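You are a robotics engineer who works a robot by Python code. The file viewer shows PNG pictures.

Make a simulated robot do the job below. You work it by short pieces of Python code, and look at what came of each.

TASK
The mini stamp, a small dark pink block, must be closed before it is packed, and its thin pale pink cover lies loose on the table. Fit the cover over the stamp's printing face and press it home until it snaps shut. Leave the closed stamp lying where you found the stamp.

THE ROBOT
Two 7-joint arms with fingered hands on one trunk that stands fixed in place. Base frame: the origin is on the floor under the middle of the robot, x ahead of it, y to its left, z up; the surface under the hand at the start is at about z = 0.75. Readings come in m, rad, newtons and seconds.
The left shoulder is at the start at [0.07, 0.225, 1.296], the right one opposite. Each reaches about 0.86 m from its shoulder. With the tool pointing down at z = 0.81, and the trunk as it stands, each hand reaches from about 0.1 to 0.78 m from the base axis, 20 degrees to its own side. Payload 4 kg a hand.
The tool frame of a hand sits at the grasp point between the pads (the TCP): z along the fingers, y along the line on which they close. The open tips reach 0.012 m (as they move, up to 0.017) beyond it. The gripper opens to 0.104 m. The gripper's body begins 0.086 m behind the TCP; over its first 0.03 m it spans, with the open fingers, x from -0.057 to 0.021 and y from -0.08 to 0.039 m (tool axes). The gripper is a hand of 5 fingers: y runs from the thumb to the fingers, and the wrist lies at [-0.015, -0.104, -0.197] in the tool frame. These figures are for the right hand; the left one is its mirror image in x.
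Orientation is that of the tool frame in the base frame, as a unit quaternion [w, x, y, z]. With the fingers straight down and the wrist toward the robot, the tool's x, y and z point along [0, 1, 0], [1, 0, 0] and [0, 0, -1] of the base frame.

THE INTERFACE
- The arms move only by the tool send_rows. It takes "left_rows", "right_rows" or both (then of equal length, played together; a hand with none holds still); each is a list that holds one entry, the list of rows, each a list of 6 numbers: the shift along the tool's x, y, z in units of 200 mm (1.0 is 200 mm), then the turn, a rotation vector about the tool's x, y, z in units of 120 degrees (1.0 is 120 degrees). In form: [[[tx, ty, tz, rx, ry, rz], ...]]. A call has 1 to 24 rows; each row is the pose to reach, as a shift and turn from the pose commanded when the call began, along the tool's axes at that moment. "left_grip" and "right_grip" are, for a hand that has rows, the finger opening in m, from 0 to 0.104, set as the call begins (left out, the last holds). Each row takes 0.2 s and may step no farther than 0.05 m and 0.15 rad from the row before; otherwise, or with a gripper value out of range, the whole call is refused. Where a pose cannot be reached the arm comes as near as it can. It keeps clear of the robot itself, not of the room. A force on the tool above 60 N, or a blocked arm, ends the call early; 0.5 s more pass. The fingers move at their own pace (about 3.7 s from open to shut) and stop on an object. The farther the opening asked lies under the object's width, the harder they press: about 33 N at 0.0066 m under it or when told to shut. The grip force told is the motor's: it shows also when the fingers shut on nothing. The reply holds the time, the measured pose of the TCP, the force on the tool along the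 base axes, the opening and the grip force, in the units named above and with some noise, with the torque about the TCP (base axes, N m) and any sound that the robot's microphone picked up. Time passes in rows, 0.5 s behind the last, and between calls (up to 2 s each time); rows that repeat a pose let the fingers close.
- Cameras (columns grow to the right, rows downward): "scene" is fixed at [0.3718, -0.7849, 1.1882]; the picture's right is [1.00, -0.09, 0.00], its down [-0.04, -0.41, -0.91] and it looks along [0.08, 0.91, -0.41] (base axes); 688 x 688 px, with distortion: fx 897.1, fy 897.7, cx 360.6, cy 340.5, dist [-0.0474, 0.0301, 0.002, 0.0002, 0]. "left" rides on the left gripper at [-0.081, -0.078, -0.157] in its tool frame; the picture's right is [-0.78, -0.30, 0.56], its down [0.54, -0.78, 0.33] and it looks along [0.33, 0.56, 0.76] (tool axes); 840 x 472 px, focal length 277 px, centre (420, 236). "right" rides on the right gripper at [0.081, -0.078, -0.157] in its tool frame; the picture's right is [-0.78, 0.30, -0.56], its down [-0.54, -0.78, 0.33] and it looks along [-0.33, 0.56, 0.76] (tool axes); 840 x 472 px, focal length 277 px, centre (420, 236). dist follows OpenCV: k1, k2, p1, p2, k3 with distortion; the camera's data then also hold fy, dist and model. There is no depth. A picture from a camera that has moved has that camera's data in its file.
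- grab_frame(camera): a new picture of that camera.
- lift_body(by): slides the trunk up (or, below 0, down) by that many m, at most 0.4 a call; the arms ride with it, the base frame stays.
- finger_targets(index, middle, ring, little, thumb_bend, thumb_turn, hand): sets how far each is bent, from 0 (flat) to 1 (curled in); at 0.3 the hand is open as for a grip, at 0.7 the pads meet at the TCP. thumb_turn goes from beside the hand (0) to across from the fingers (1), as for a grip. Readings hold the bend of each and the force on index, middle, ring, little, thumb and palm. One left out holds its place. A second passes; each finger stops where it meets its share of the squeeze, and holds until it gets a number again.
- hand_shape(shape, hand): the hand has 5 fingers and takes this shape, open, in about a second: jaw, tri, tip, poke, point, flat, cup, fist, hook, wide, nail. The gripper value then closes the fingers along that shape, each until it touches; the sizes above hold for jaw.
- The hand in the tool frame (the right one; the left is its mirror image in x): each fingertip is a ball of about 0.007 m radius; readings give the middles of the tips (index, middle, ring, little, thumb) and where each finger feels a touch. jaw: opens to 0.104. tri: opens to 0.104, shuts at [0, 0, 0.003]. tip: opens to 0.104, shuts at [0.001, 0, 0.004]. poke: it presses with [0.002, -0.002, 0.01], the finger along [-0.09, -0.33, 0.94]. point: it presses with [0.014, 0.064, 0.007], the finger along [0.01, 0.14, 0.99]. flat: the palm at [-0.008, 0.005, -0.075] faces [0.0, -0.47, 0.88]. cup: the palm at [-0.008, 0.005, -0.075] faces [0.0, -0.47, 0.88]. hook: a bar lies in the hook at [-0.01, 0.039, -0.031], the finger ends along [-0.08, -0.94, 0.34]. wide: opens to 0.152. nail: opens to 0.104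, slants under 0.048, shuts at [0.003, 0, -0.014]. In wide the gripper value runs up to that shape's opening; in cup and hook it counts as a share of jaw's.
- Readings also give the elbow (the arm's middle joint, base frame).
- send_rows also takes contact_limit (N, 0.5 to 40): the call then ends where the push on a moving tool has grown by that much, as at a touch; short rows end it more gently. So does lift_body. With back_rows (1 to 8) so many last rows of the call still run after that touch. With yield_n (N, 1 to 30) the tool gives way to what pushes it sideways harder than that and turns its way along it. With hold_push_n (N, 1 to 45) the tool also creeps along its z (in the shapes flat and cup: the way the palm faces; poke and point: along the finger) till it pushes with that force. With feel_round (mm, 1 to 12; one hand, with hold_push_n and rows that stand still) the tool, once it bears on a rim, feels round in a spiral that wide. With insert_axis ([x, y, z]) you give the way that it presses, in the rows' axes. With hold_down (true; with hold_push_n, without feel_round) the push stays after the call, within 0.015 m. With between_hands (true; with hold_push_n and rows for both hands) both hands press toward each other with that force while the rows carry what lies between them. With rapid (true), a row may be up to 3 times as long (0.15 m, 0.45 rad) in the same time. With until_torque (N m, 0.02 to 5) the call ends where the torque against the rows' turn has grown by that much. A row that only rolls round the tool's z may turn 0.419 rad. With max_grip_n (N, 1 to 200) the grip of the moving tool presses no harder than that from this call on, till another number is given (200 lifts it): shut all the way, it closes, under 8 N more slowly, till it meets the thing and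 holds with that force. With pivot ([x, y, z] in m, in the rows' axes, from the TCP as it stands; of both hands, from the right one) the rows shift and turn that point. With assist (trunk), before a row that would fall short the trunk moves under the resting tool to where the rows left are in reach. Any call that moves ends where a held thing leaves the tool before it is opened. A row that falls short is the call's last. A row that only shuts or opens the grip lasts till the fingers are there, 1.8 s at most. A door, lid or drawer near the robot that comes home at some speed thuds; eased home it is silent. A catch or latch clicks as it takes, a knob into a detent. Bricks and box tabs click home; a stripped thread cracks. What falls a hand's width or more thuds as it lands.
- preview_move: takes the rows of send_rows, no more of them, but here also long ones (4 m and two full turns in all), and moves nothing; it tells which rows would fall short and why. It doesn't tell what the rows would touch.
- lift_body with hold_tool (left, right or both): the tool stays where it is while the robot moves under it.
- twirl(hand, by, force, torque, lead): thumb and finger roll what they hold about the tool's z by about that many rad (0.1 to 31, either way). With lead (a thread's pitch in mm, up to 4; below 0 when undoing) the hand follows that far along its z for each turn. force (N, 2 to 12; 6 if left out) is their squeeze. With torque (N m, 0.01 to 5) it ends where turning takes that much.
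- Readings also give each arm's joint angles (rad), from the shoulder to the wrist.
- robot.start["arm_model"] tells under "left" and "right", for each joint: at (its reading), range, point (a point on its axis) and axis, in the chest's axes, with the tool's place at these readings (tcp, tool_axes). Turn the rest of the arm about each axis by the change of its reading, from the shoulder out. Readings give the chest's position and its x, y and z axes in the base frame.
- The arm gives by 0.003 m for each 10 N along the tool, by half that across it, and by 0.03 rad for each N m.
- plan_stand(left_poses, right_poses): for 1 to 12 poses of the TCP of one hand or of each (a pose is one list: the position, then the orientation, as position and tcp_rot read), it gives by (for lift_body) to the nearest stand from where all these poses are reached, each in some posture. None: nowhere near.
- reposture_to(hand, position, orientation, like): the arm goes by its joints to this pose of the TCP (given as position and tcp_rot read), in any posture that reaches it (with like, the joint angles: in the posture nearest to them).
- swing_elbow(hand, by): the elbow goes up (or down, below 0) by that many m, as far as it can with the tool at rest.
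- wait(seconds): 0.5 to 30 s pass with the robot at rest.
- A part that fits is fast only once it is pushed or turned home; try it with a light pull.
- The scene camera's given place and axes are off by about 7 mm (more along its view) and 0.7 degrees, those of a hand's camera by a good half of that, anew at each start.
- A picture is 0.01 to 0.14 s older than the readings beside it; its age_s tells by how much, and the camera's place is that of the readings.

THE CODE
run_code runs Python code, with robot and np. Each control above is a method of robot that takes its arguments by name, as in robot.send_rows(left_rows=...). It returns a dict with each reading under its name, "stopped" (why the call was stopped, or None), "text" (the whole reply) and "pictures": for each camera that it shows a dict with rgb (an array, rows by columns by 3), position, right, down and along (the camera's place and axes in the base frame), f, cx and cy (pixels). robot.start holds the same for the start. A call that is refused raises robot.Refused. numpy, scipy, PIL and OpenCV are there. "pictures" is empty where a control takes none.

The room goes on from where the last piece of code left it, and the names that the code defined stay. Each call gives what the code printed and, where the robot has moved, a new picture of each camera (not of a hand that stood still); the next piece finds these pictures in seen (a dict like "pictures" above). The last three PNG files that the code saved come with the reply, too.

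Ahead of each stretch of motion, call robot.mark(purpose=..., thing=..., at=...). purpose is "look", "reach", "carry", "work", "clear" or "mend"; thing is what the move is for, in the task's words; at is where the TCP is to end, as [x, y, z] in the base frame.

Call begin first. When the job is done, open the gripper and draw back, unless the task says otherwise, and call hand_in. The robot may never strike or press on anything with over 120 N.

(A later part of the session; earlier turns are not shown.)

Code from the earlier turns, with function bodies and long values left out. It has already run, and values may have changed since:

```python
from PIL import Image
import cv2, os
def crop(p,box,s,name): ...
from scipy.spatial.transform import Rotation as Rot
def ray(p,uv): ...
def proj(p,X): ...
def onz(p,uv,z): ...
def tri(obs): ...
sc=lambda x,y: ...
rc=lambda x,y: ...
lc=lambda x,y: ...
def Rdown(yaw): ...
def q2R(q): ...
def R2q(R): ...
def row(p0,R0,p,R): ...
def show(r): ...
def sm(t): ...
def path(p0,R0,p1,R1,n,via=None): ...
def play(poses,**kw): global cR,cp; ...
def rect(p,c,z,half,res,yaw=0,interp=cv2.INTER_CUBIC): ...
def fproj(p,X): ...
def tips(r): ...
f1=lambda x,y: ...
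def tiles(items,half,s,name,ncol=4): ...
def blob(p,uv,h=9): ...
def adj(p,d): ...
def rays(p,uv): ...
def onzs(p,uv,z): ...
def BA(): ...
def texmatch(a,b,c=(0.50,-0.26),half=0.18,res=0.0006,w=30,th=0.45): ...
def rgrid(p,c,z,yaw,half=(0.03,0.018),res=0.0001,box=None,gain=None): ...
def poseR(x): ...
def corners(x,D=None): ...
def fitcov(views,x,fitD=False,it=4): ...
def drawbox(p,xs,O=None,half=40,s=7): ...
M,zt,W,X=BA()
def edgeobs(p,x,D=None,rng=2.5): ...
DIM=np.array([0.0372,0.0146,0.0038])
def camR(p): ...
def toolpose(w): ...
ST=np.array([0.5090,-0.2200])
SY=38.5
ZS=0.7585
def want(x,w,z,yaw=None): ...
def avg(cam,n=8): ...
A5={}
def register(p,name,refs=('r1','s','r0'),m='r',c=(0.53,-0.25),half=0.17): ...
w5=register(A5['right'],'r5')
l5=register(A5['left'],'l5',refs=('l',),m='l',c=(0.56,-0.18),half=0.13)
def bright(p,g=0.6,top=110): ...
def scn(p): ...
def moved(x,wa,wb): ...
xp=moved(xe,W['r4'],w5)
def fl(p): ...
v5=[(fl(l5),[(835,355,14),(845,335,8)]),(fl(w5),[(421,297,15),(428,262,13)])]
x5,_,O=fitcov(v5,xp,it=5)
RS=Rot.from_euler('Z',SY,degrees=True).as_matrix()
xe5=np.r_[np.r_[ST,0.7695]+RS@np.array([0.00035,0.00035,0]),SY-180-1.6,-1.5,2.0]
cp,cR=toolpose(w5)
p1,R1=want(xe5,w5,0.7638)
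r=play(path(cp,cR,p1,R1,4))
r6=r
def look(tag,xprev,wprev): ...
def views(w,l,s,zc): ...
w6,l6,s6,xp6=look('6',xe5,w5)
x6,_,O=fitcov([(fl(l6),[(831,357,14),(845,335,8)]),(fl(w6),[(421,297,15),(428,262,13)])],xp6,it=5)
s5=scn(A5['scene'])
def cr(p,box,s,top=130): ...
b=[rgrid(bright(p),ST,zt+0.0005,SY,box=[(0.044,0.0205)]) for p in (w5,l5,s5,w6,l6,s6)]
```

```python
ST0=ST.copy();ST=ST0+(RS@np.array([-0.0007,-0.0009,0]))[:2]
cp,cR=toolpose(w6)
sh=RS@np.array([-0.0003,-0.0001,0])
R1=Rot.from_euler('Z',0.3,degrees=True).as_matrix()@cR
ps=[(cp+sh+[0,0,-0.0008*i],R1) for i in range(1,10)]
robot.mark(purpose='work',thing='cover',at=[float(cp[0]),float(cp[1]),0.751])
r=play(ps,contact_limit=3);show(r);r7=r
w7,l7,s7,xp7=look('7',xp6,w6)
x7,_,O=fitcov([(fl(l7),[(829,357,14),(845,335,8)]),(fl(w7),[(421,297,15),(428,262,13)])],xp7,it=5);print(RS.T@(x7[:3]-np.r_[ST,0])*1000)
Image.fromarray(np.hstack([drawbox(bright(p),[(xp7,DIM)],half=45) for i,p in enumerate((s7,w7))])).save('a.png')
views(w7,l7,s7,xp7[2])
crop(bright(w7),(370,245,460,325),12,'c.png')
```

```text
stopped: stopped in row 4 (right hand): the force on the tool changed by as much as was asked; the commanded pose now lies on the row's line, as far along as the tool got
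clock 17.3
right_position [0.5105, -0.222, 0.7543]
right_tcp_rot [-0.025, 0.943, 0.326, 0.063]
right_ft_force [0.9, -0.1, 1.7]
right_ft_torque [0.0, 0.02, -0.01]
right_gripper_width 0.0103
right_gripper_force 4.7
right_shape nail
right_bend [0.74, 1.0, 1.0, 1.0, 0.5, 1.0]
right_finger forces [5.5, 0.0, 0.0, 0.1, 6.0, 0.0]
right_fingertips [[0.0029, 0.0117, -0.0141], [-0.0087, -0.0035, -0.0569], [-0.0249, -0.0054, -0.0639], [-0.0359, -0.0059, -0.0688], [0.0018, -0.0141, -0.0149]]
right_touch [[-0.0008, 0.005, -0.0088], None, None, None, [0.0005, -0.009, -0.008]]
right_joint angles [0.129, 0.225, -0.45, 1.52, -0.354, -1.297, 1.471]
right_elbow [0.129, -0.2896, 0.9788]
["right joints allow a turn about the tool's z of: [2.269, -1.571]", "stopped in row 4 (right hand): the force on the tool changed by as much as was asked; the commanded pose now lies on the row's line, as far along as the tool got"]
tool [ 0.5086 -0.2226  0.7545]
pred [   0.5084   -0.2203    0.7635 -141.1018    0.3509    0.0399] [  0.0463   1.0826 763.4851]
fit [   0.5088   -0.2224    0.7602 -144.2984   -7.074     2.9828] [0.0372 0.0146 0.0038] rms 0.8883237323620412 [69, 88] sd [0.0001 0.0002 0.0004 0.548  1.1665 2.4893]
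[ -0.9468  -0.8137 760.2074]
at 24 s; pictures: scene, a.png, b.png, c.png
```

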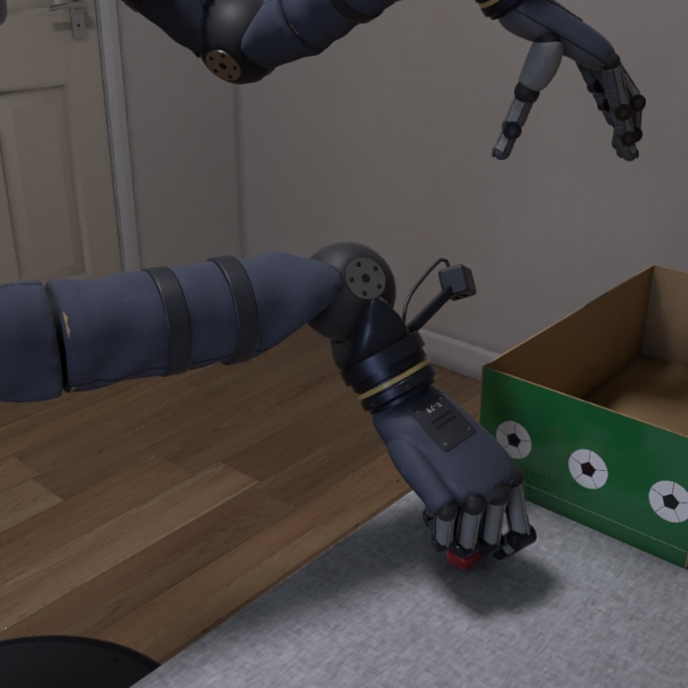

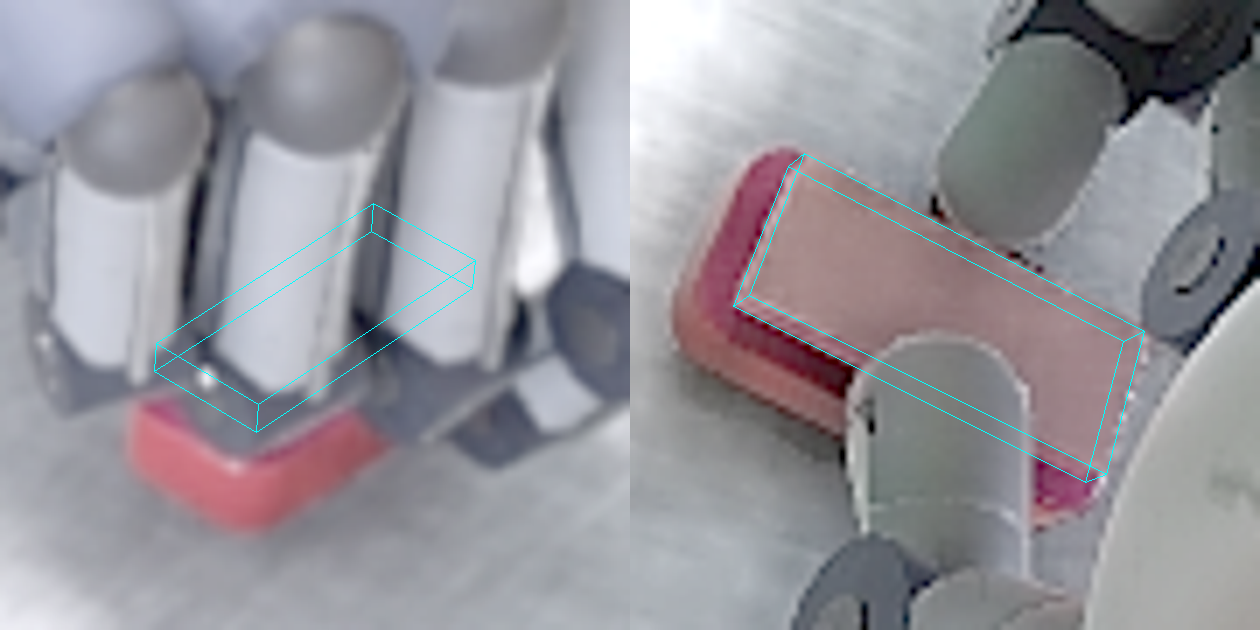

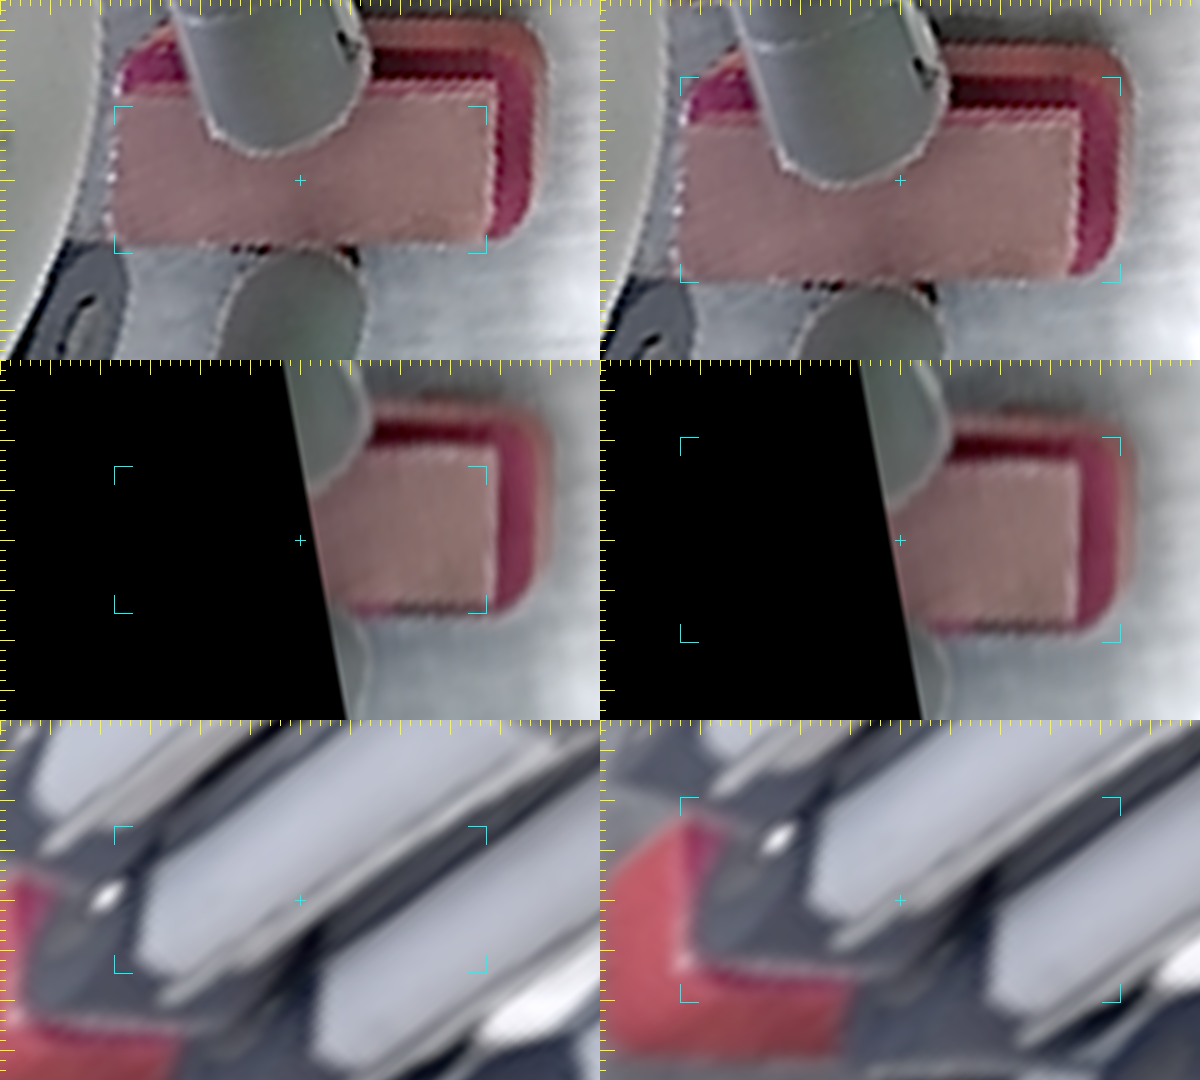

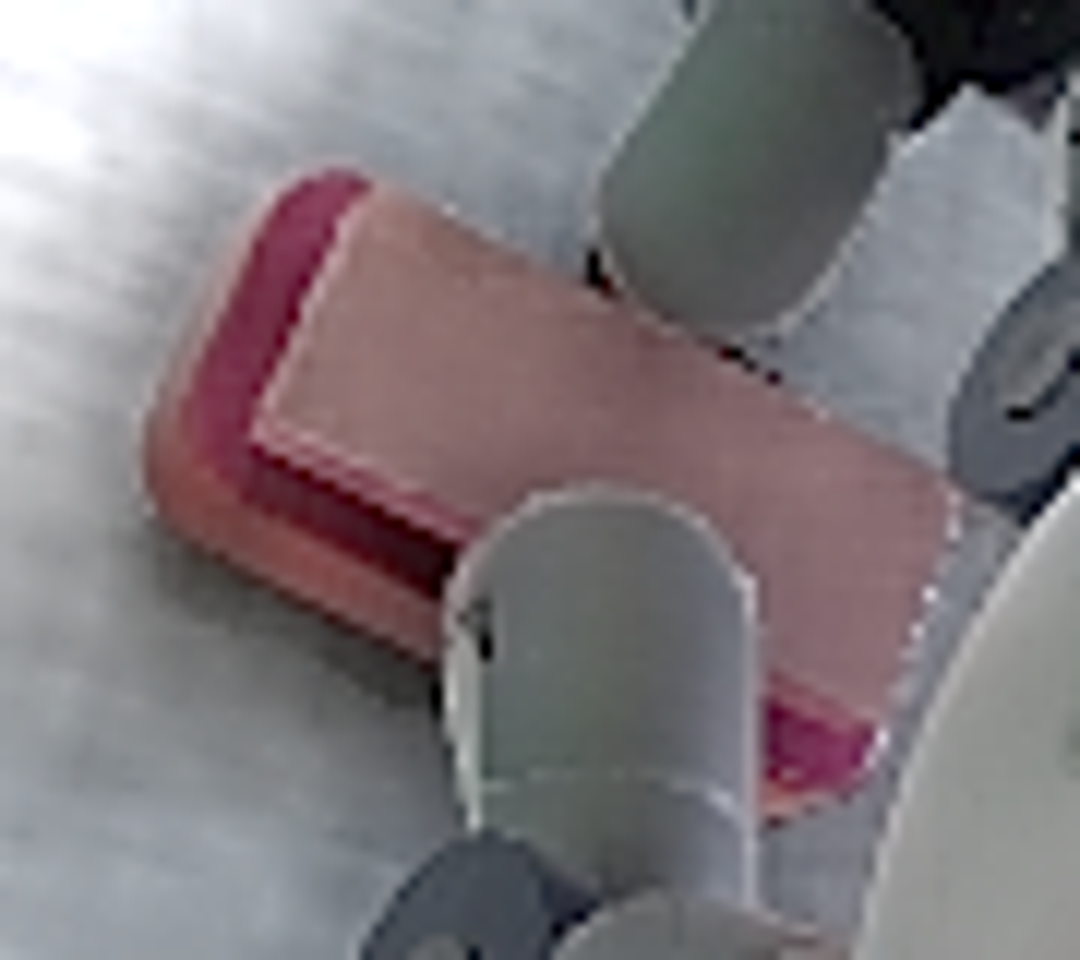

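```python
def look(tag,xprev,wprev,n=4):
    import io,contextlib
    A={c:avg(c,n)[0] for c in('scene','left','right')}
    with contextlib.redirect_stdout(io.StringIO()):
        w=register(A['right'],'r'+tag,refs=('s','r0','r5'))
        l=register(A['left'],'l'+tag,refs=('l',),m='l',c=(0.56,-0.18),half=0.13)
    xp=moved(xprev,wprev,w);print('tool',toolpose(w)[0]);print('pred',xp,RS.T@(xp[:3]-np.r_[ST,0])*1000)
    return w,l,scn(A['scene']),xp
cp,cR=toolpose(w7)
ax=[float(v) for v in cR.T@np.array([0,0,-1.])]
sh=RS@np.array([0,-0.0012,0])
R1=Rot.from_euler('Z',-0.2,degrees=True).as_matrix()@cR
ps=[(cp+sh*i/7,R1) for i in range(1,8)]
r=play(ps,hold_push_n=2,insert_axis=ax);show(r);r8=r
w8,l8,s8,xp8=look('8',xp7,w7)
Image.fromarray(np.hstack([drawbox(bright(p),[(xp8,DIM)],half=45) for i,p in enumerate((s8,w8))])).save('a.png')
views(w8,l8,s8,xp8[2])
crop(bright(w8),(370,245,460,325),12,'c.png')
```

```text
stopped: None
clock 27.6
right_position [0.5092, -0.2225, 0.7545]
right_tcp_rot [-0.024, 0.945, 0.321, 0.062]
right_ft_force [-0.3, -0.3, 1.2]
right_ft_torque [0.04, -0.01, -0.04]
right_gripper_width 0.0106
right_gripper_force 5.6
right_shape nail
right_bend [0.74, 1.0, 1.0, 1.0, 0.5, 1.0]
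right_finger forces [5.4, 0.0, 0.1, 0.0, 5.9, 0.1]
right_fingertips [[0.0044, 0.0118, -0.0143], [-0.0087, -0.0035, -0.0569], [-0.0249, -0.0054, -0.0639], [-0.0359, -0.0059, -0.0688], [0.0018, -0.0141, -0.0149]]
right_touch [[-0.0014, 0.0059, -0.0087], None, None, None, [-0.0003, -0.0083, -0.0087]]
right_joint angles [0.133, 0.22, -0.449, 1.515, -0.36, -1.302, 1.477]
right_elbow [0.1307, -0.2907, 0.9759]
["right joints allow a turn about the tool's z of: [2.269, -1.571]"]
tool [ 0.5094 -0.2222  0.7545]
pred [   0.5092   -0.2199    0.7634 -141.5851    0.3349    0.0291] [  0.9296   0.8905 763.4319]
at 30 s; pictures: scene, a.png, b.png, c.png
```

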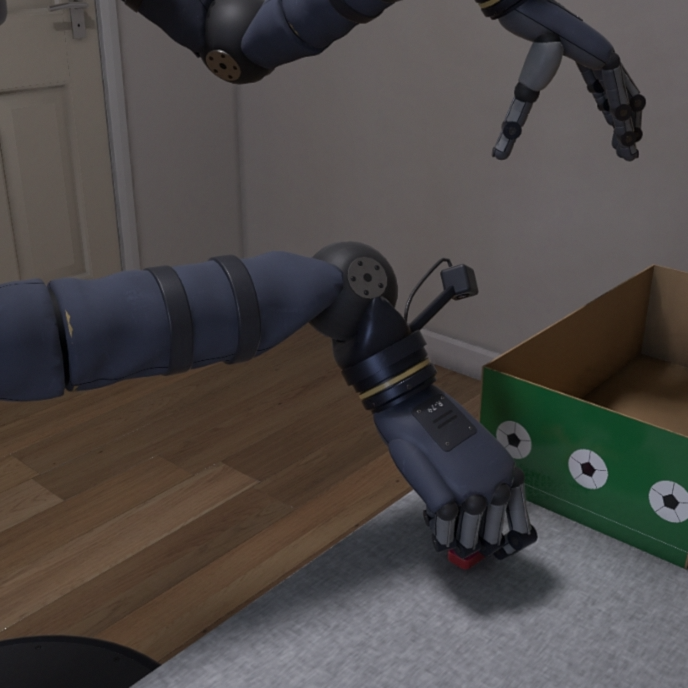

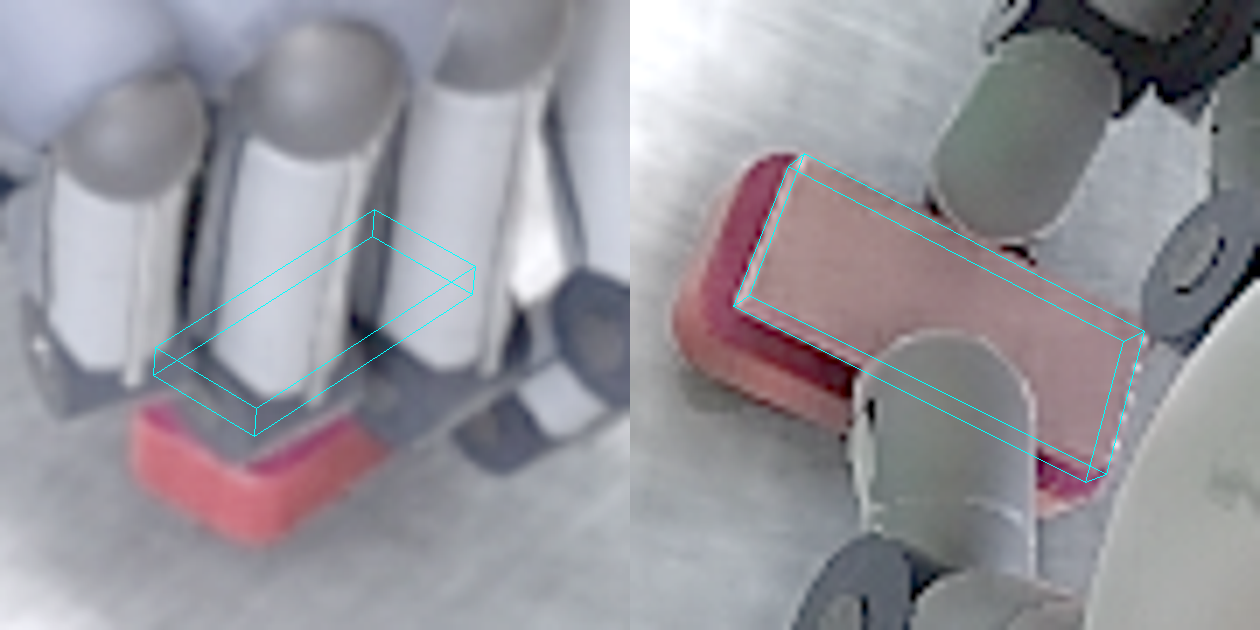

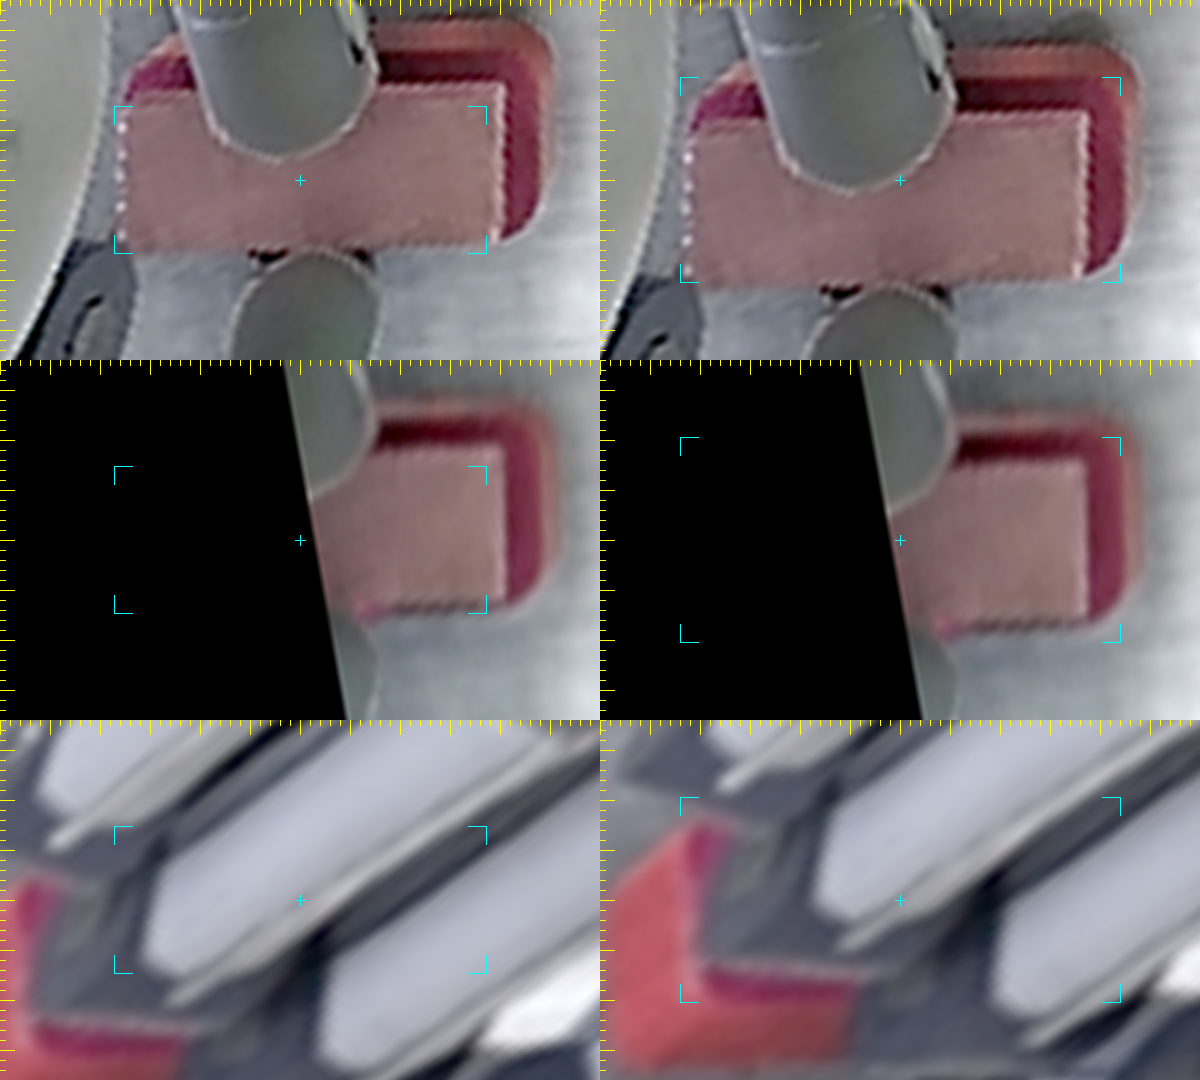

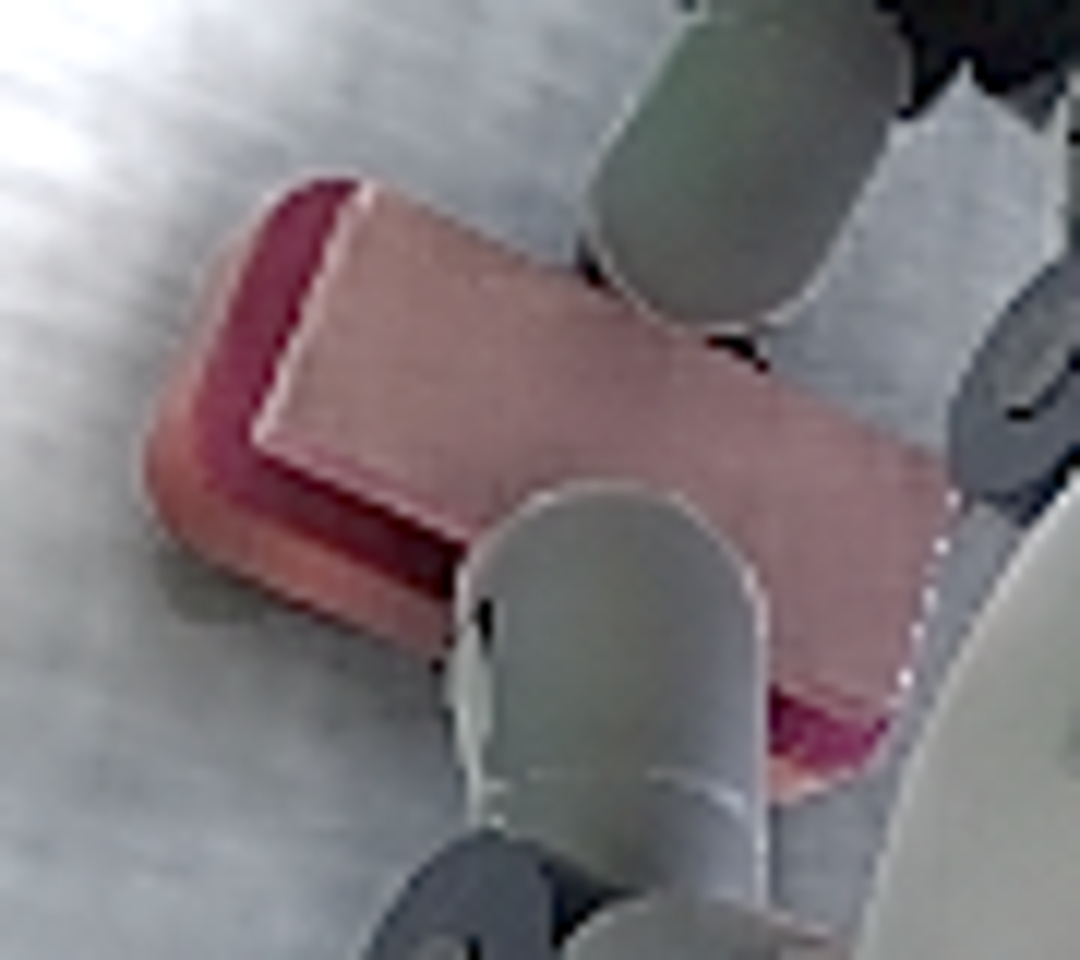

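```python
robot.mark(purpose='work',thing='cover',at=[0.5094,-0.2222,0.752])
r=robot.send_rows(right_rows=[[[0]*6]*6],hold_push_n=8,insert_axis=ax,max_grip_n=7);show(r);r9=r
w9,l9,s9,xp9=look('9',xp8,w8)
Image.fromarray(np.hstack([drawbox(bright(p),[(xp9,DIM)],half=45) for i,p in enumerate((s9,w9))])).save('a.png')
views(w9,l9,s9,xp9[2])
crop(bright(w9),(370,245,460,325),12,'c.png')
```

```text
stopped: None
clock 31.3
right_position [0.511, -0.2224, 0.7528]
right_tcp_rot [-0.023, 0.944, 0.323, 0.064]
right_ft_force [-1.2, -0.7, 8.4]
right_mean force [-0.87, -0.08, 6.0]
right_ft_torque [0.01, -0.02, 0.0]
right_gripper_width 0.0109
right_gripper_force 7.1
right_shape nail
right_bend [0.74, 1.0, 1.0, 1.0, 0.5, 1.0]
right_finger forces [9.2, 0.1, 0.0, 0.0, 10.8, 0.0]
right_fingertips [[0.0044, 0.0118, -0.0143], [-0.0084, -0.003, -0.0581], [-0.0245, -0.0047, -0.0654], [-0.0367, -0.005, -0.0712], [0.0027, -0.0137, -0.0151]]
right_touch [[-0.0005, 0.0055, -0.0095], None, None, None, [-0.0009, -0.009, -0.0093]]
right_joint angles [0.133, 0.218, -0.449, 1.506, -0.361, -1.293, 1.48]
right_elbow [0.1336, -0.2867, 0.978]
["right joints allow a turn about the tool's z of: [2.269, -1.571]"]
tool [ 0.5101 -0.2223  0.7533]
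pred [   0.5098   -0.22      0.7623 -141.5905    0.5028    0.1678] [  1.3436   0.4168 762.2688]
at 31 s; pictures: scene, a.png, b.png, c.png
```

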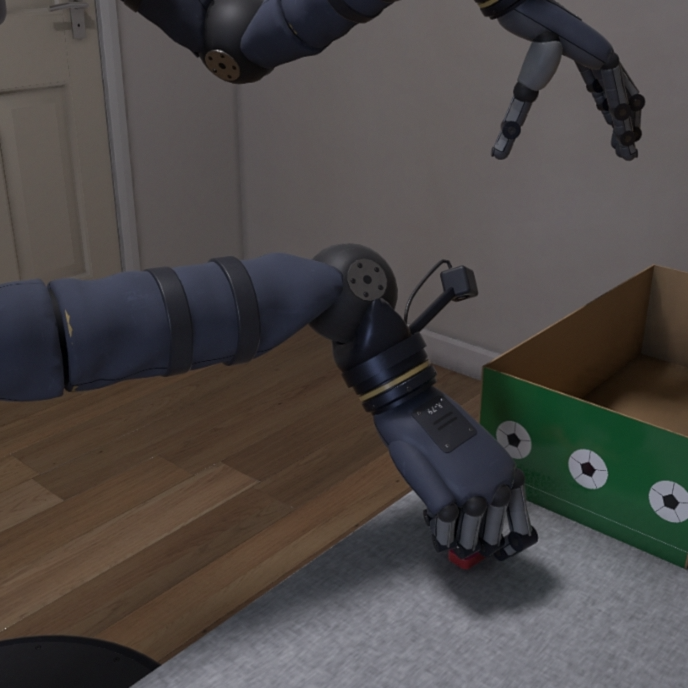

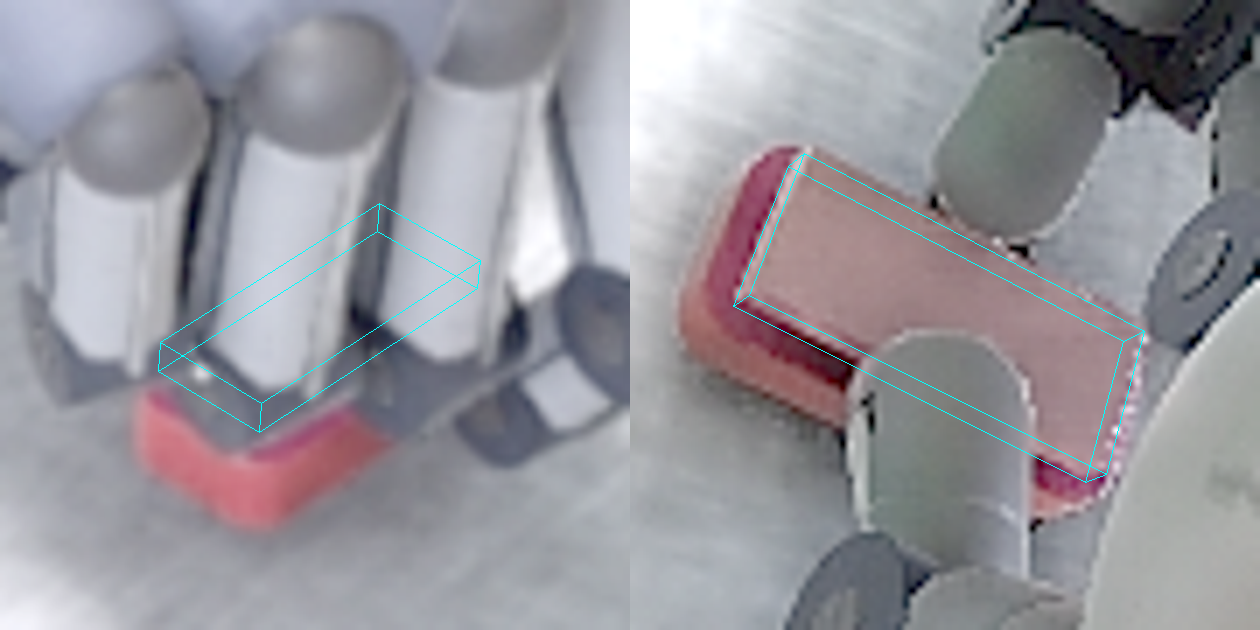

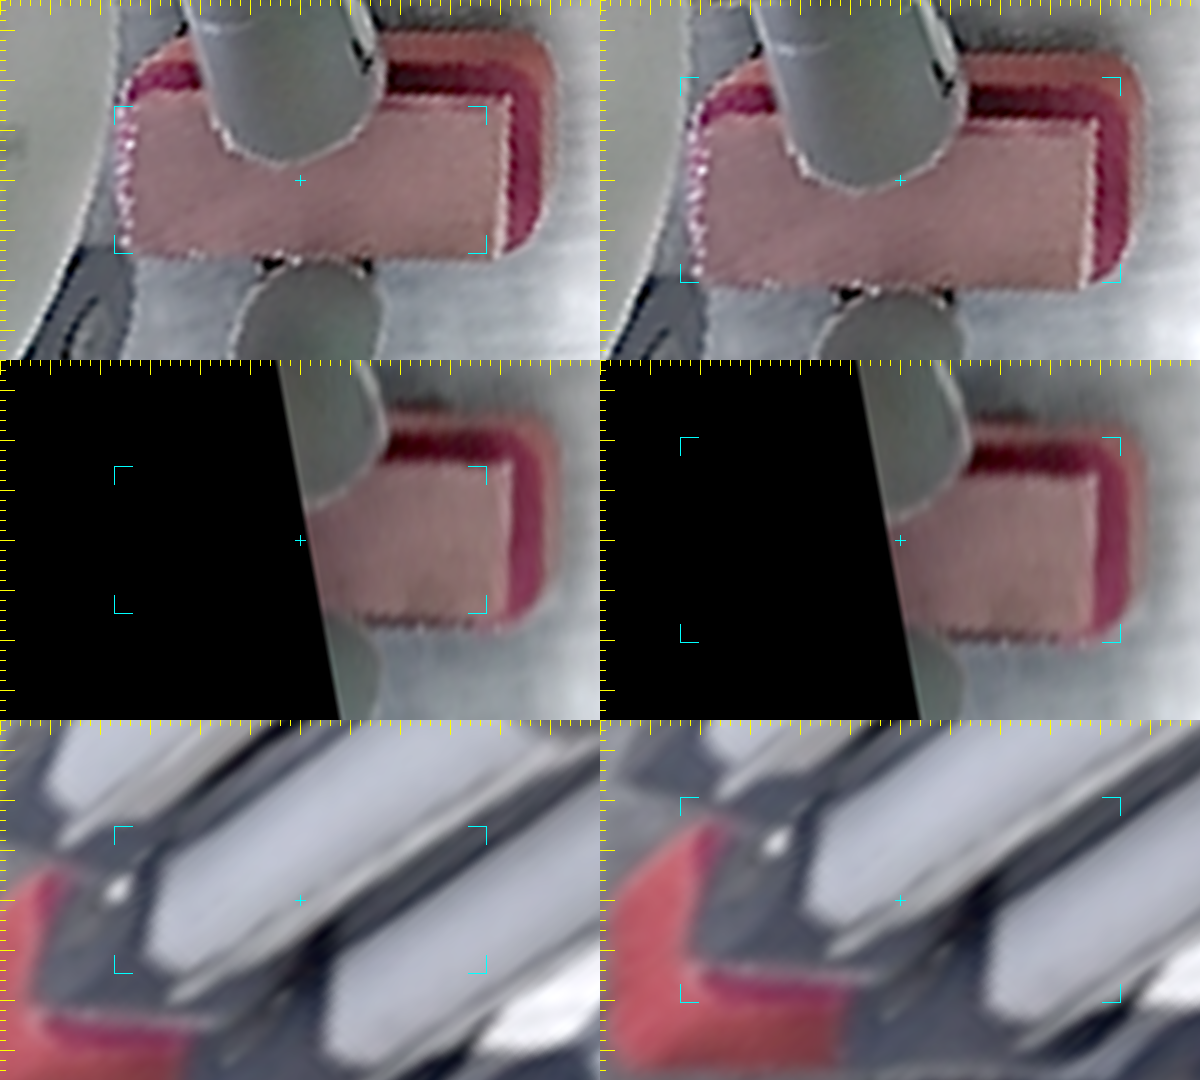

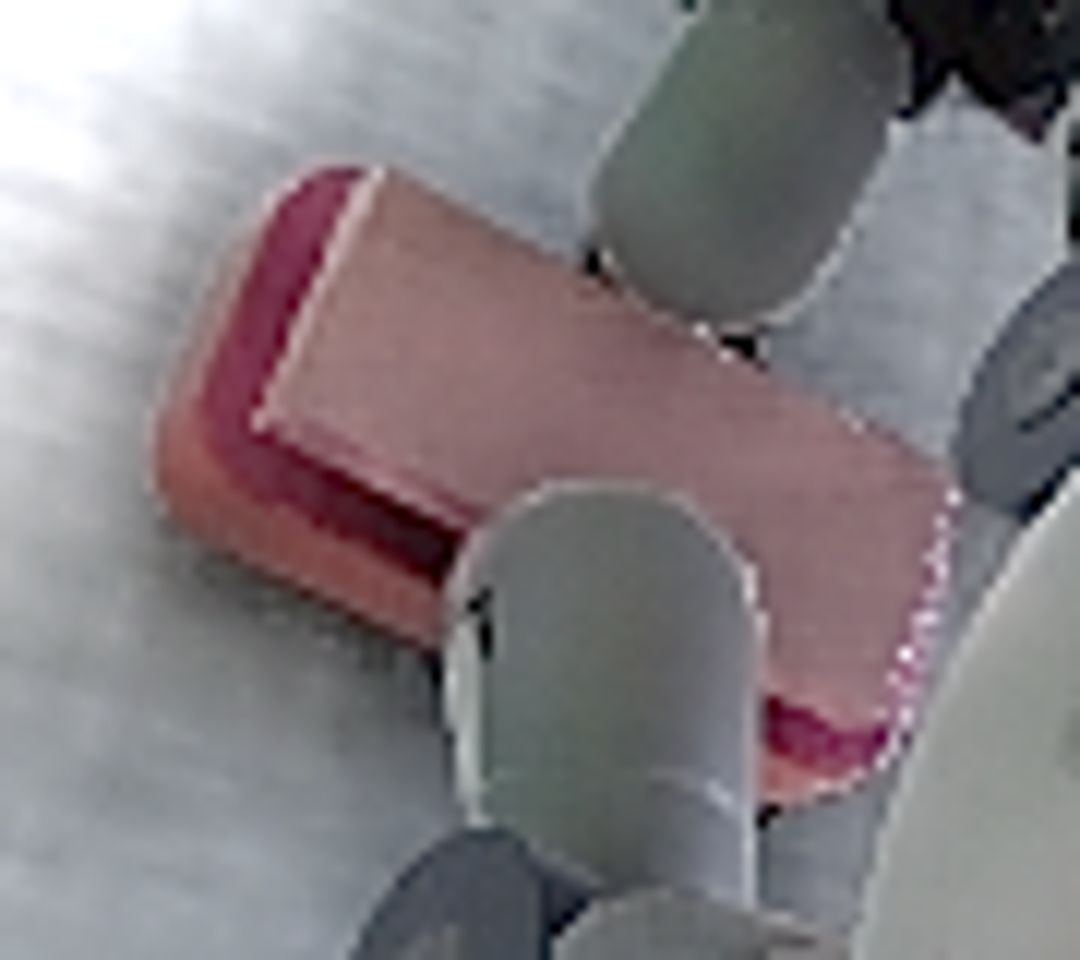

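```python
w9,l9,s9,xp9=look('9',xp8,w8,n=12)
def rg2(p,z,c=None,half=(0.027,0.015),res=0.00009):
    return rgrid(bright(p,0.7,100),ST if c is None else c,z,SY,half=half,res=res)
Image.fromarray(np.vstack([np.hstack([rg2(w,ZS),rg2(l,ZS)]) for w,l in((w6,l6),(w7,l7),(w8,l8),(w9,l9))])).save('a.png')
Image.fromarray(rgrid(bright(w9,0.7,100),ST,ZS,SY,half=(0.027,0.015),res=0.00004)).save('b.png')
Image.fromarray(np.hstack([cr(p,(440,535,480,575),10) for p in (s7,s8,s9)])).save('c.png')
for p in (w9,l9,s9):
    d=RS.T@(p['position']-np.r_[ST,ZS]);print(d,d[:2]/d[2])
```

```text
tool [ 0.5101 -0.2223  0.7533]
pred [   0.5098   -0.22      0.7623 -141.5856    0.5043    0.1686] [  1.3277   0.4123 762.2643]
[0.0575 0.0728 0.1577] [0.3644 0.4615]
[0.1269 0.0981 0.4145] [0.3063 0.2366]
[-0.4557 -0.3524  0.4295] [-1.0612 -0.8205]
at 31 s; pictures: a.png, b.png, c.png
```

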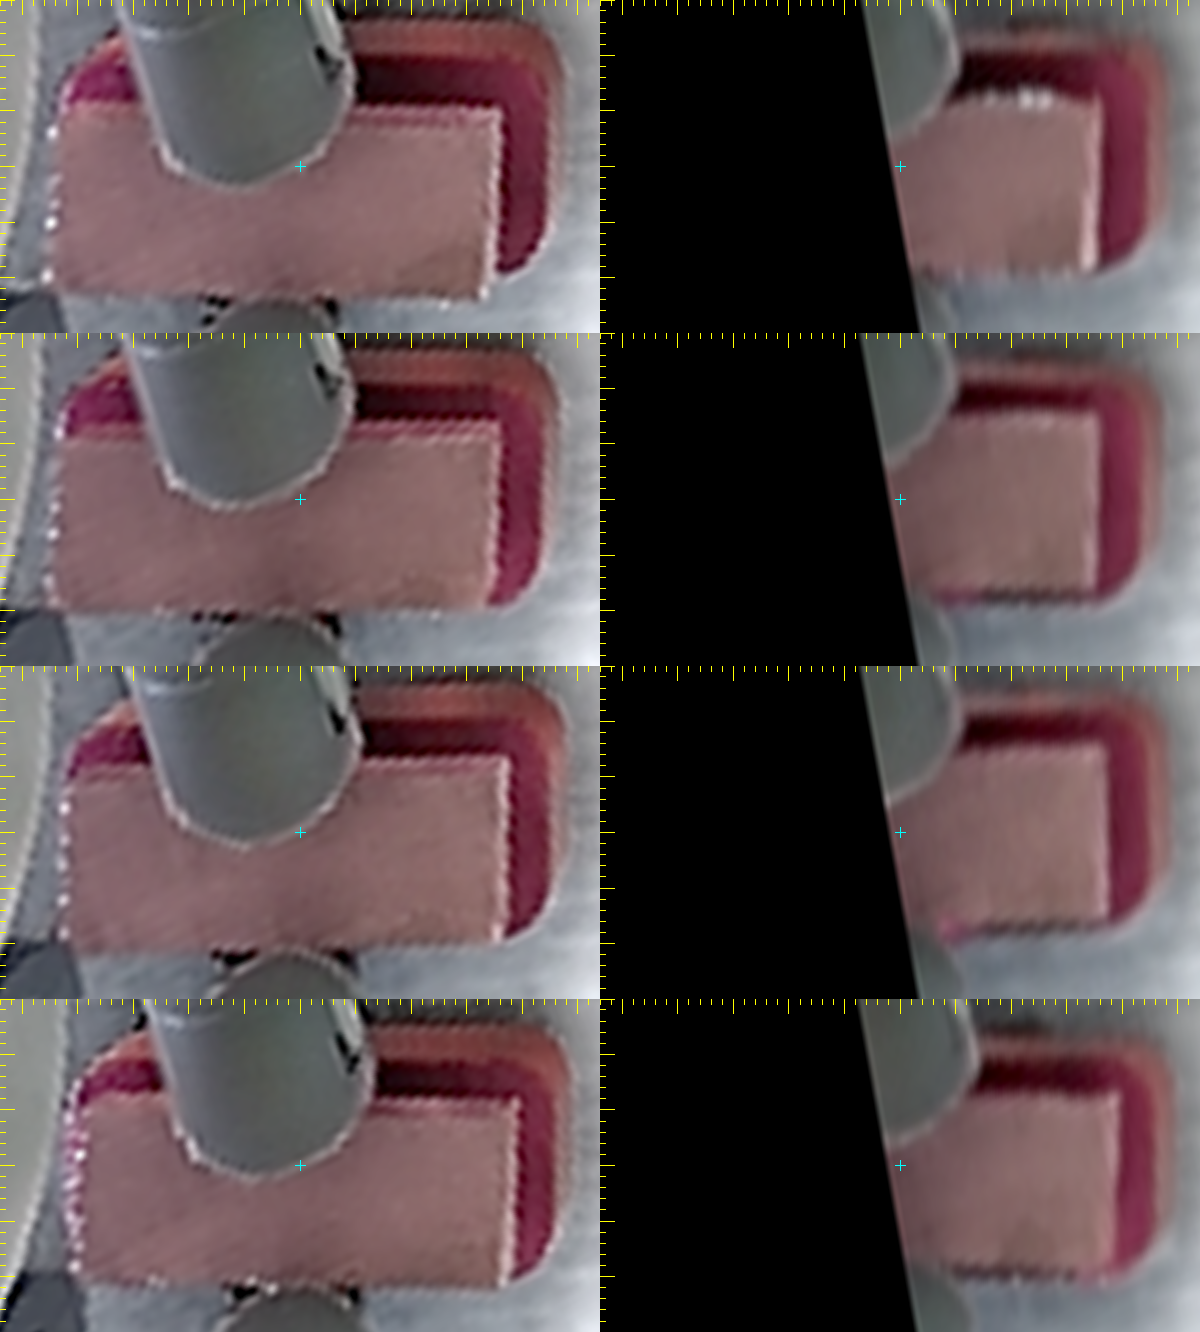

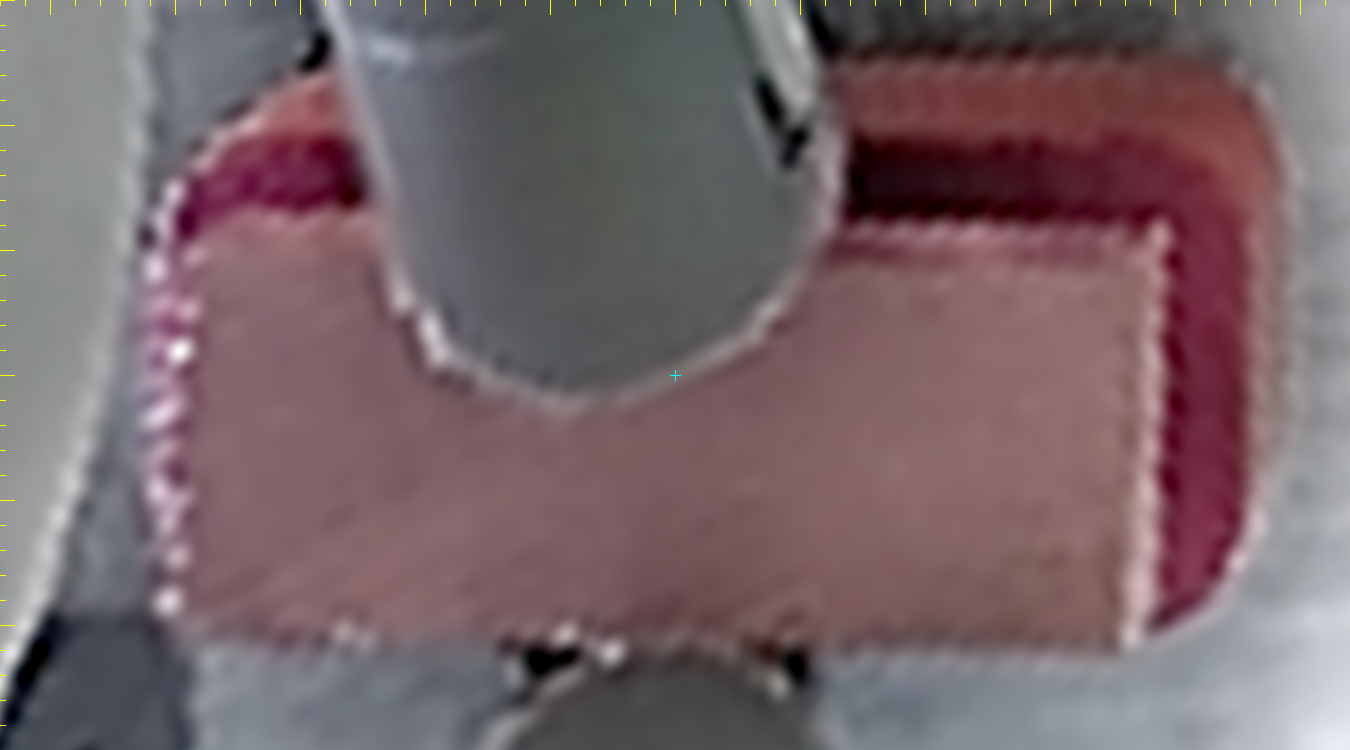

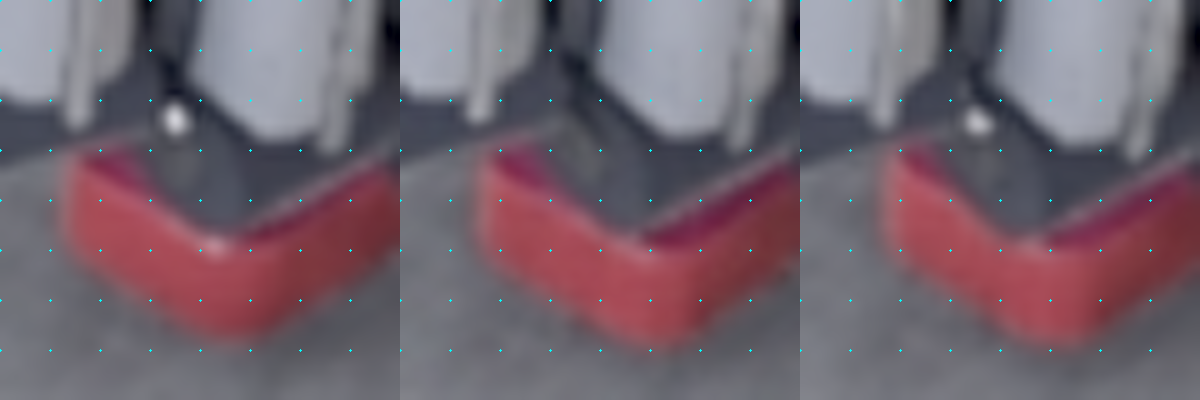

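```python
r=robot.send_rows(right_rows=[[[0]*6]*6],hold_push_n=16,insert_axis=ax,max_grip_n=12);show(r);r10=r
w10,l10,s10,xp10=look('10',xp9,w9,n=6)
Image.fromarray(np.vstack([np.hstack([rg2(w,ZS),rg2(l,ZS)]) for w,l in((w9,l9),(w10,l10))])).save('a.png')
Image.fromarray(rgrid(bright(w10,0.7,100),ST,ZS,SY,half=(0.027,0.015),res=0.00004)).save('b.png')
crop(bright(w10),(370,245,460,325),12,'c.png')
```

```text
stopped: None
clock 32.8
right_position [0.5111, -0.2216, 0.7514]
right_tcp_rot [-0.023, 0.944, 0.324, 0.067]
right_ft_force [-2.3, -0.4, 16.1]
right_mean force [-1.62, 0.09, 13.45]
right_ft_torque [0.03, 0.0, -0.02]
right_gripper_width 0.0121
right_gripper_force 11.9
right_shape nail
right_bend [0.74, 1.0, 1.0, 1.0, 0.5, 1.0]
right_finger forces [16.1, 0.1, 0.1, 0.1, 19.2, 0.0]
right_fingertips [[0.0033, 0.0113, -0.0139], [-0.0084, -0.003, -0.0581], [-0.0245, -0.0047, -0.0654], [-0.0367, -0.005, -0.0712], [0.0028, -0.0141, -0.0165]]
right_touch [[-0.0008, 0.0058, -0.0091], None, None, None, [-0.0017, -0.008, -0.0084]]
right_joint angles [0.133, 0.216, -0.449, 1.497, -0.367, -1.279, 1.485]
right_elbow [0.1336, -0.2867, 0.978]
["right joints allow a turn about the tool's z of: [2.269, -1.571]", 'heard: snap']
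tool [ 0.5104 -0.222   0.7517]
pred [   0.51     -0.2197    0.7607 -141.5625    0.8143    0.3766] [  1.7188   0.5097 760.6717]
at 33 s; pictures: scene, a.png, b.png, c.png
```

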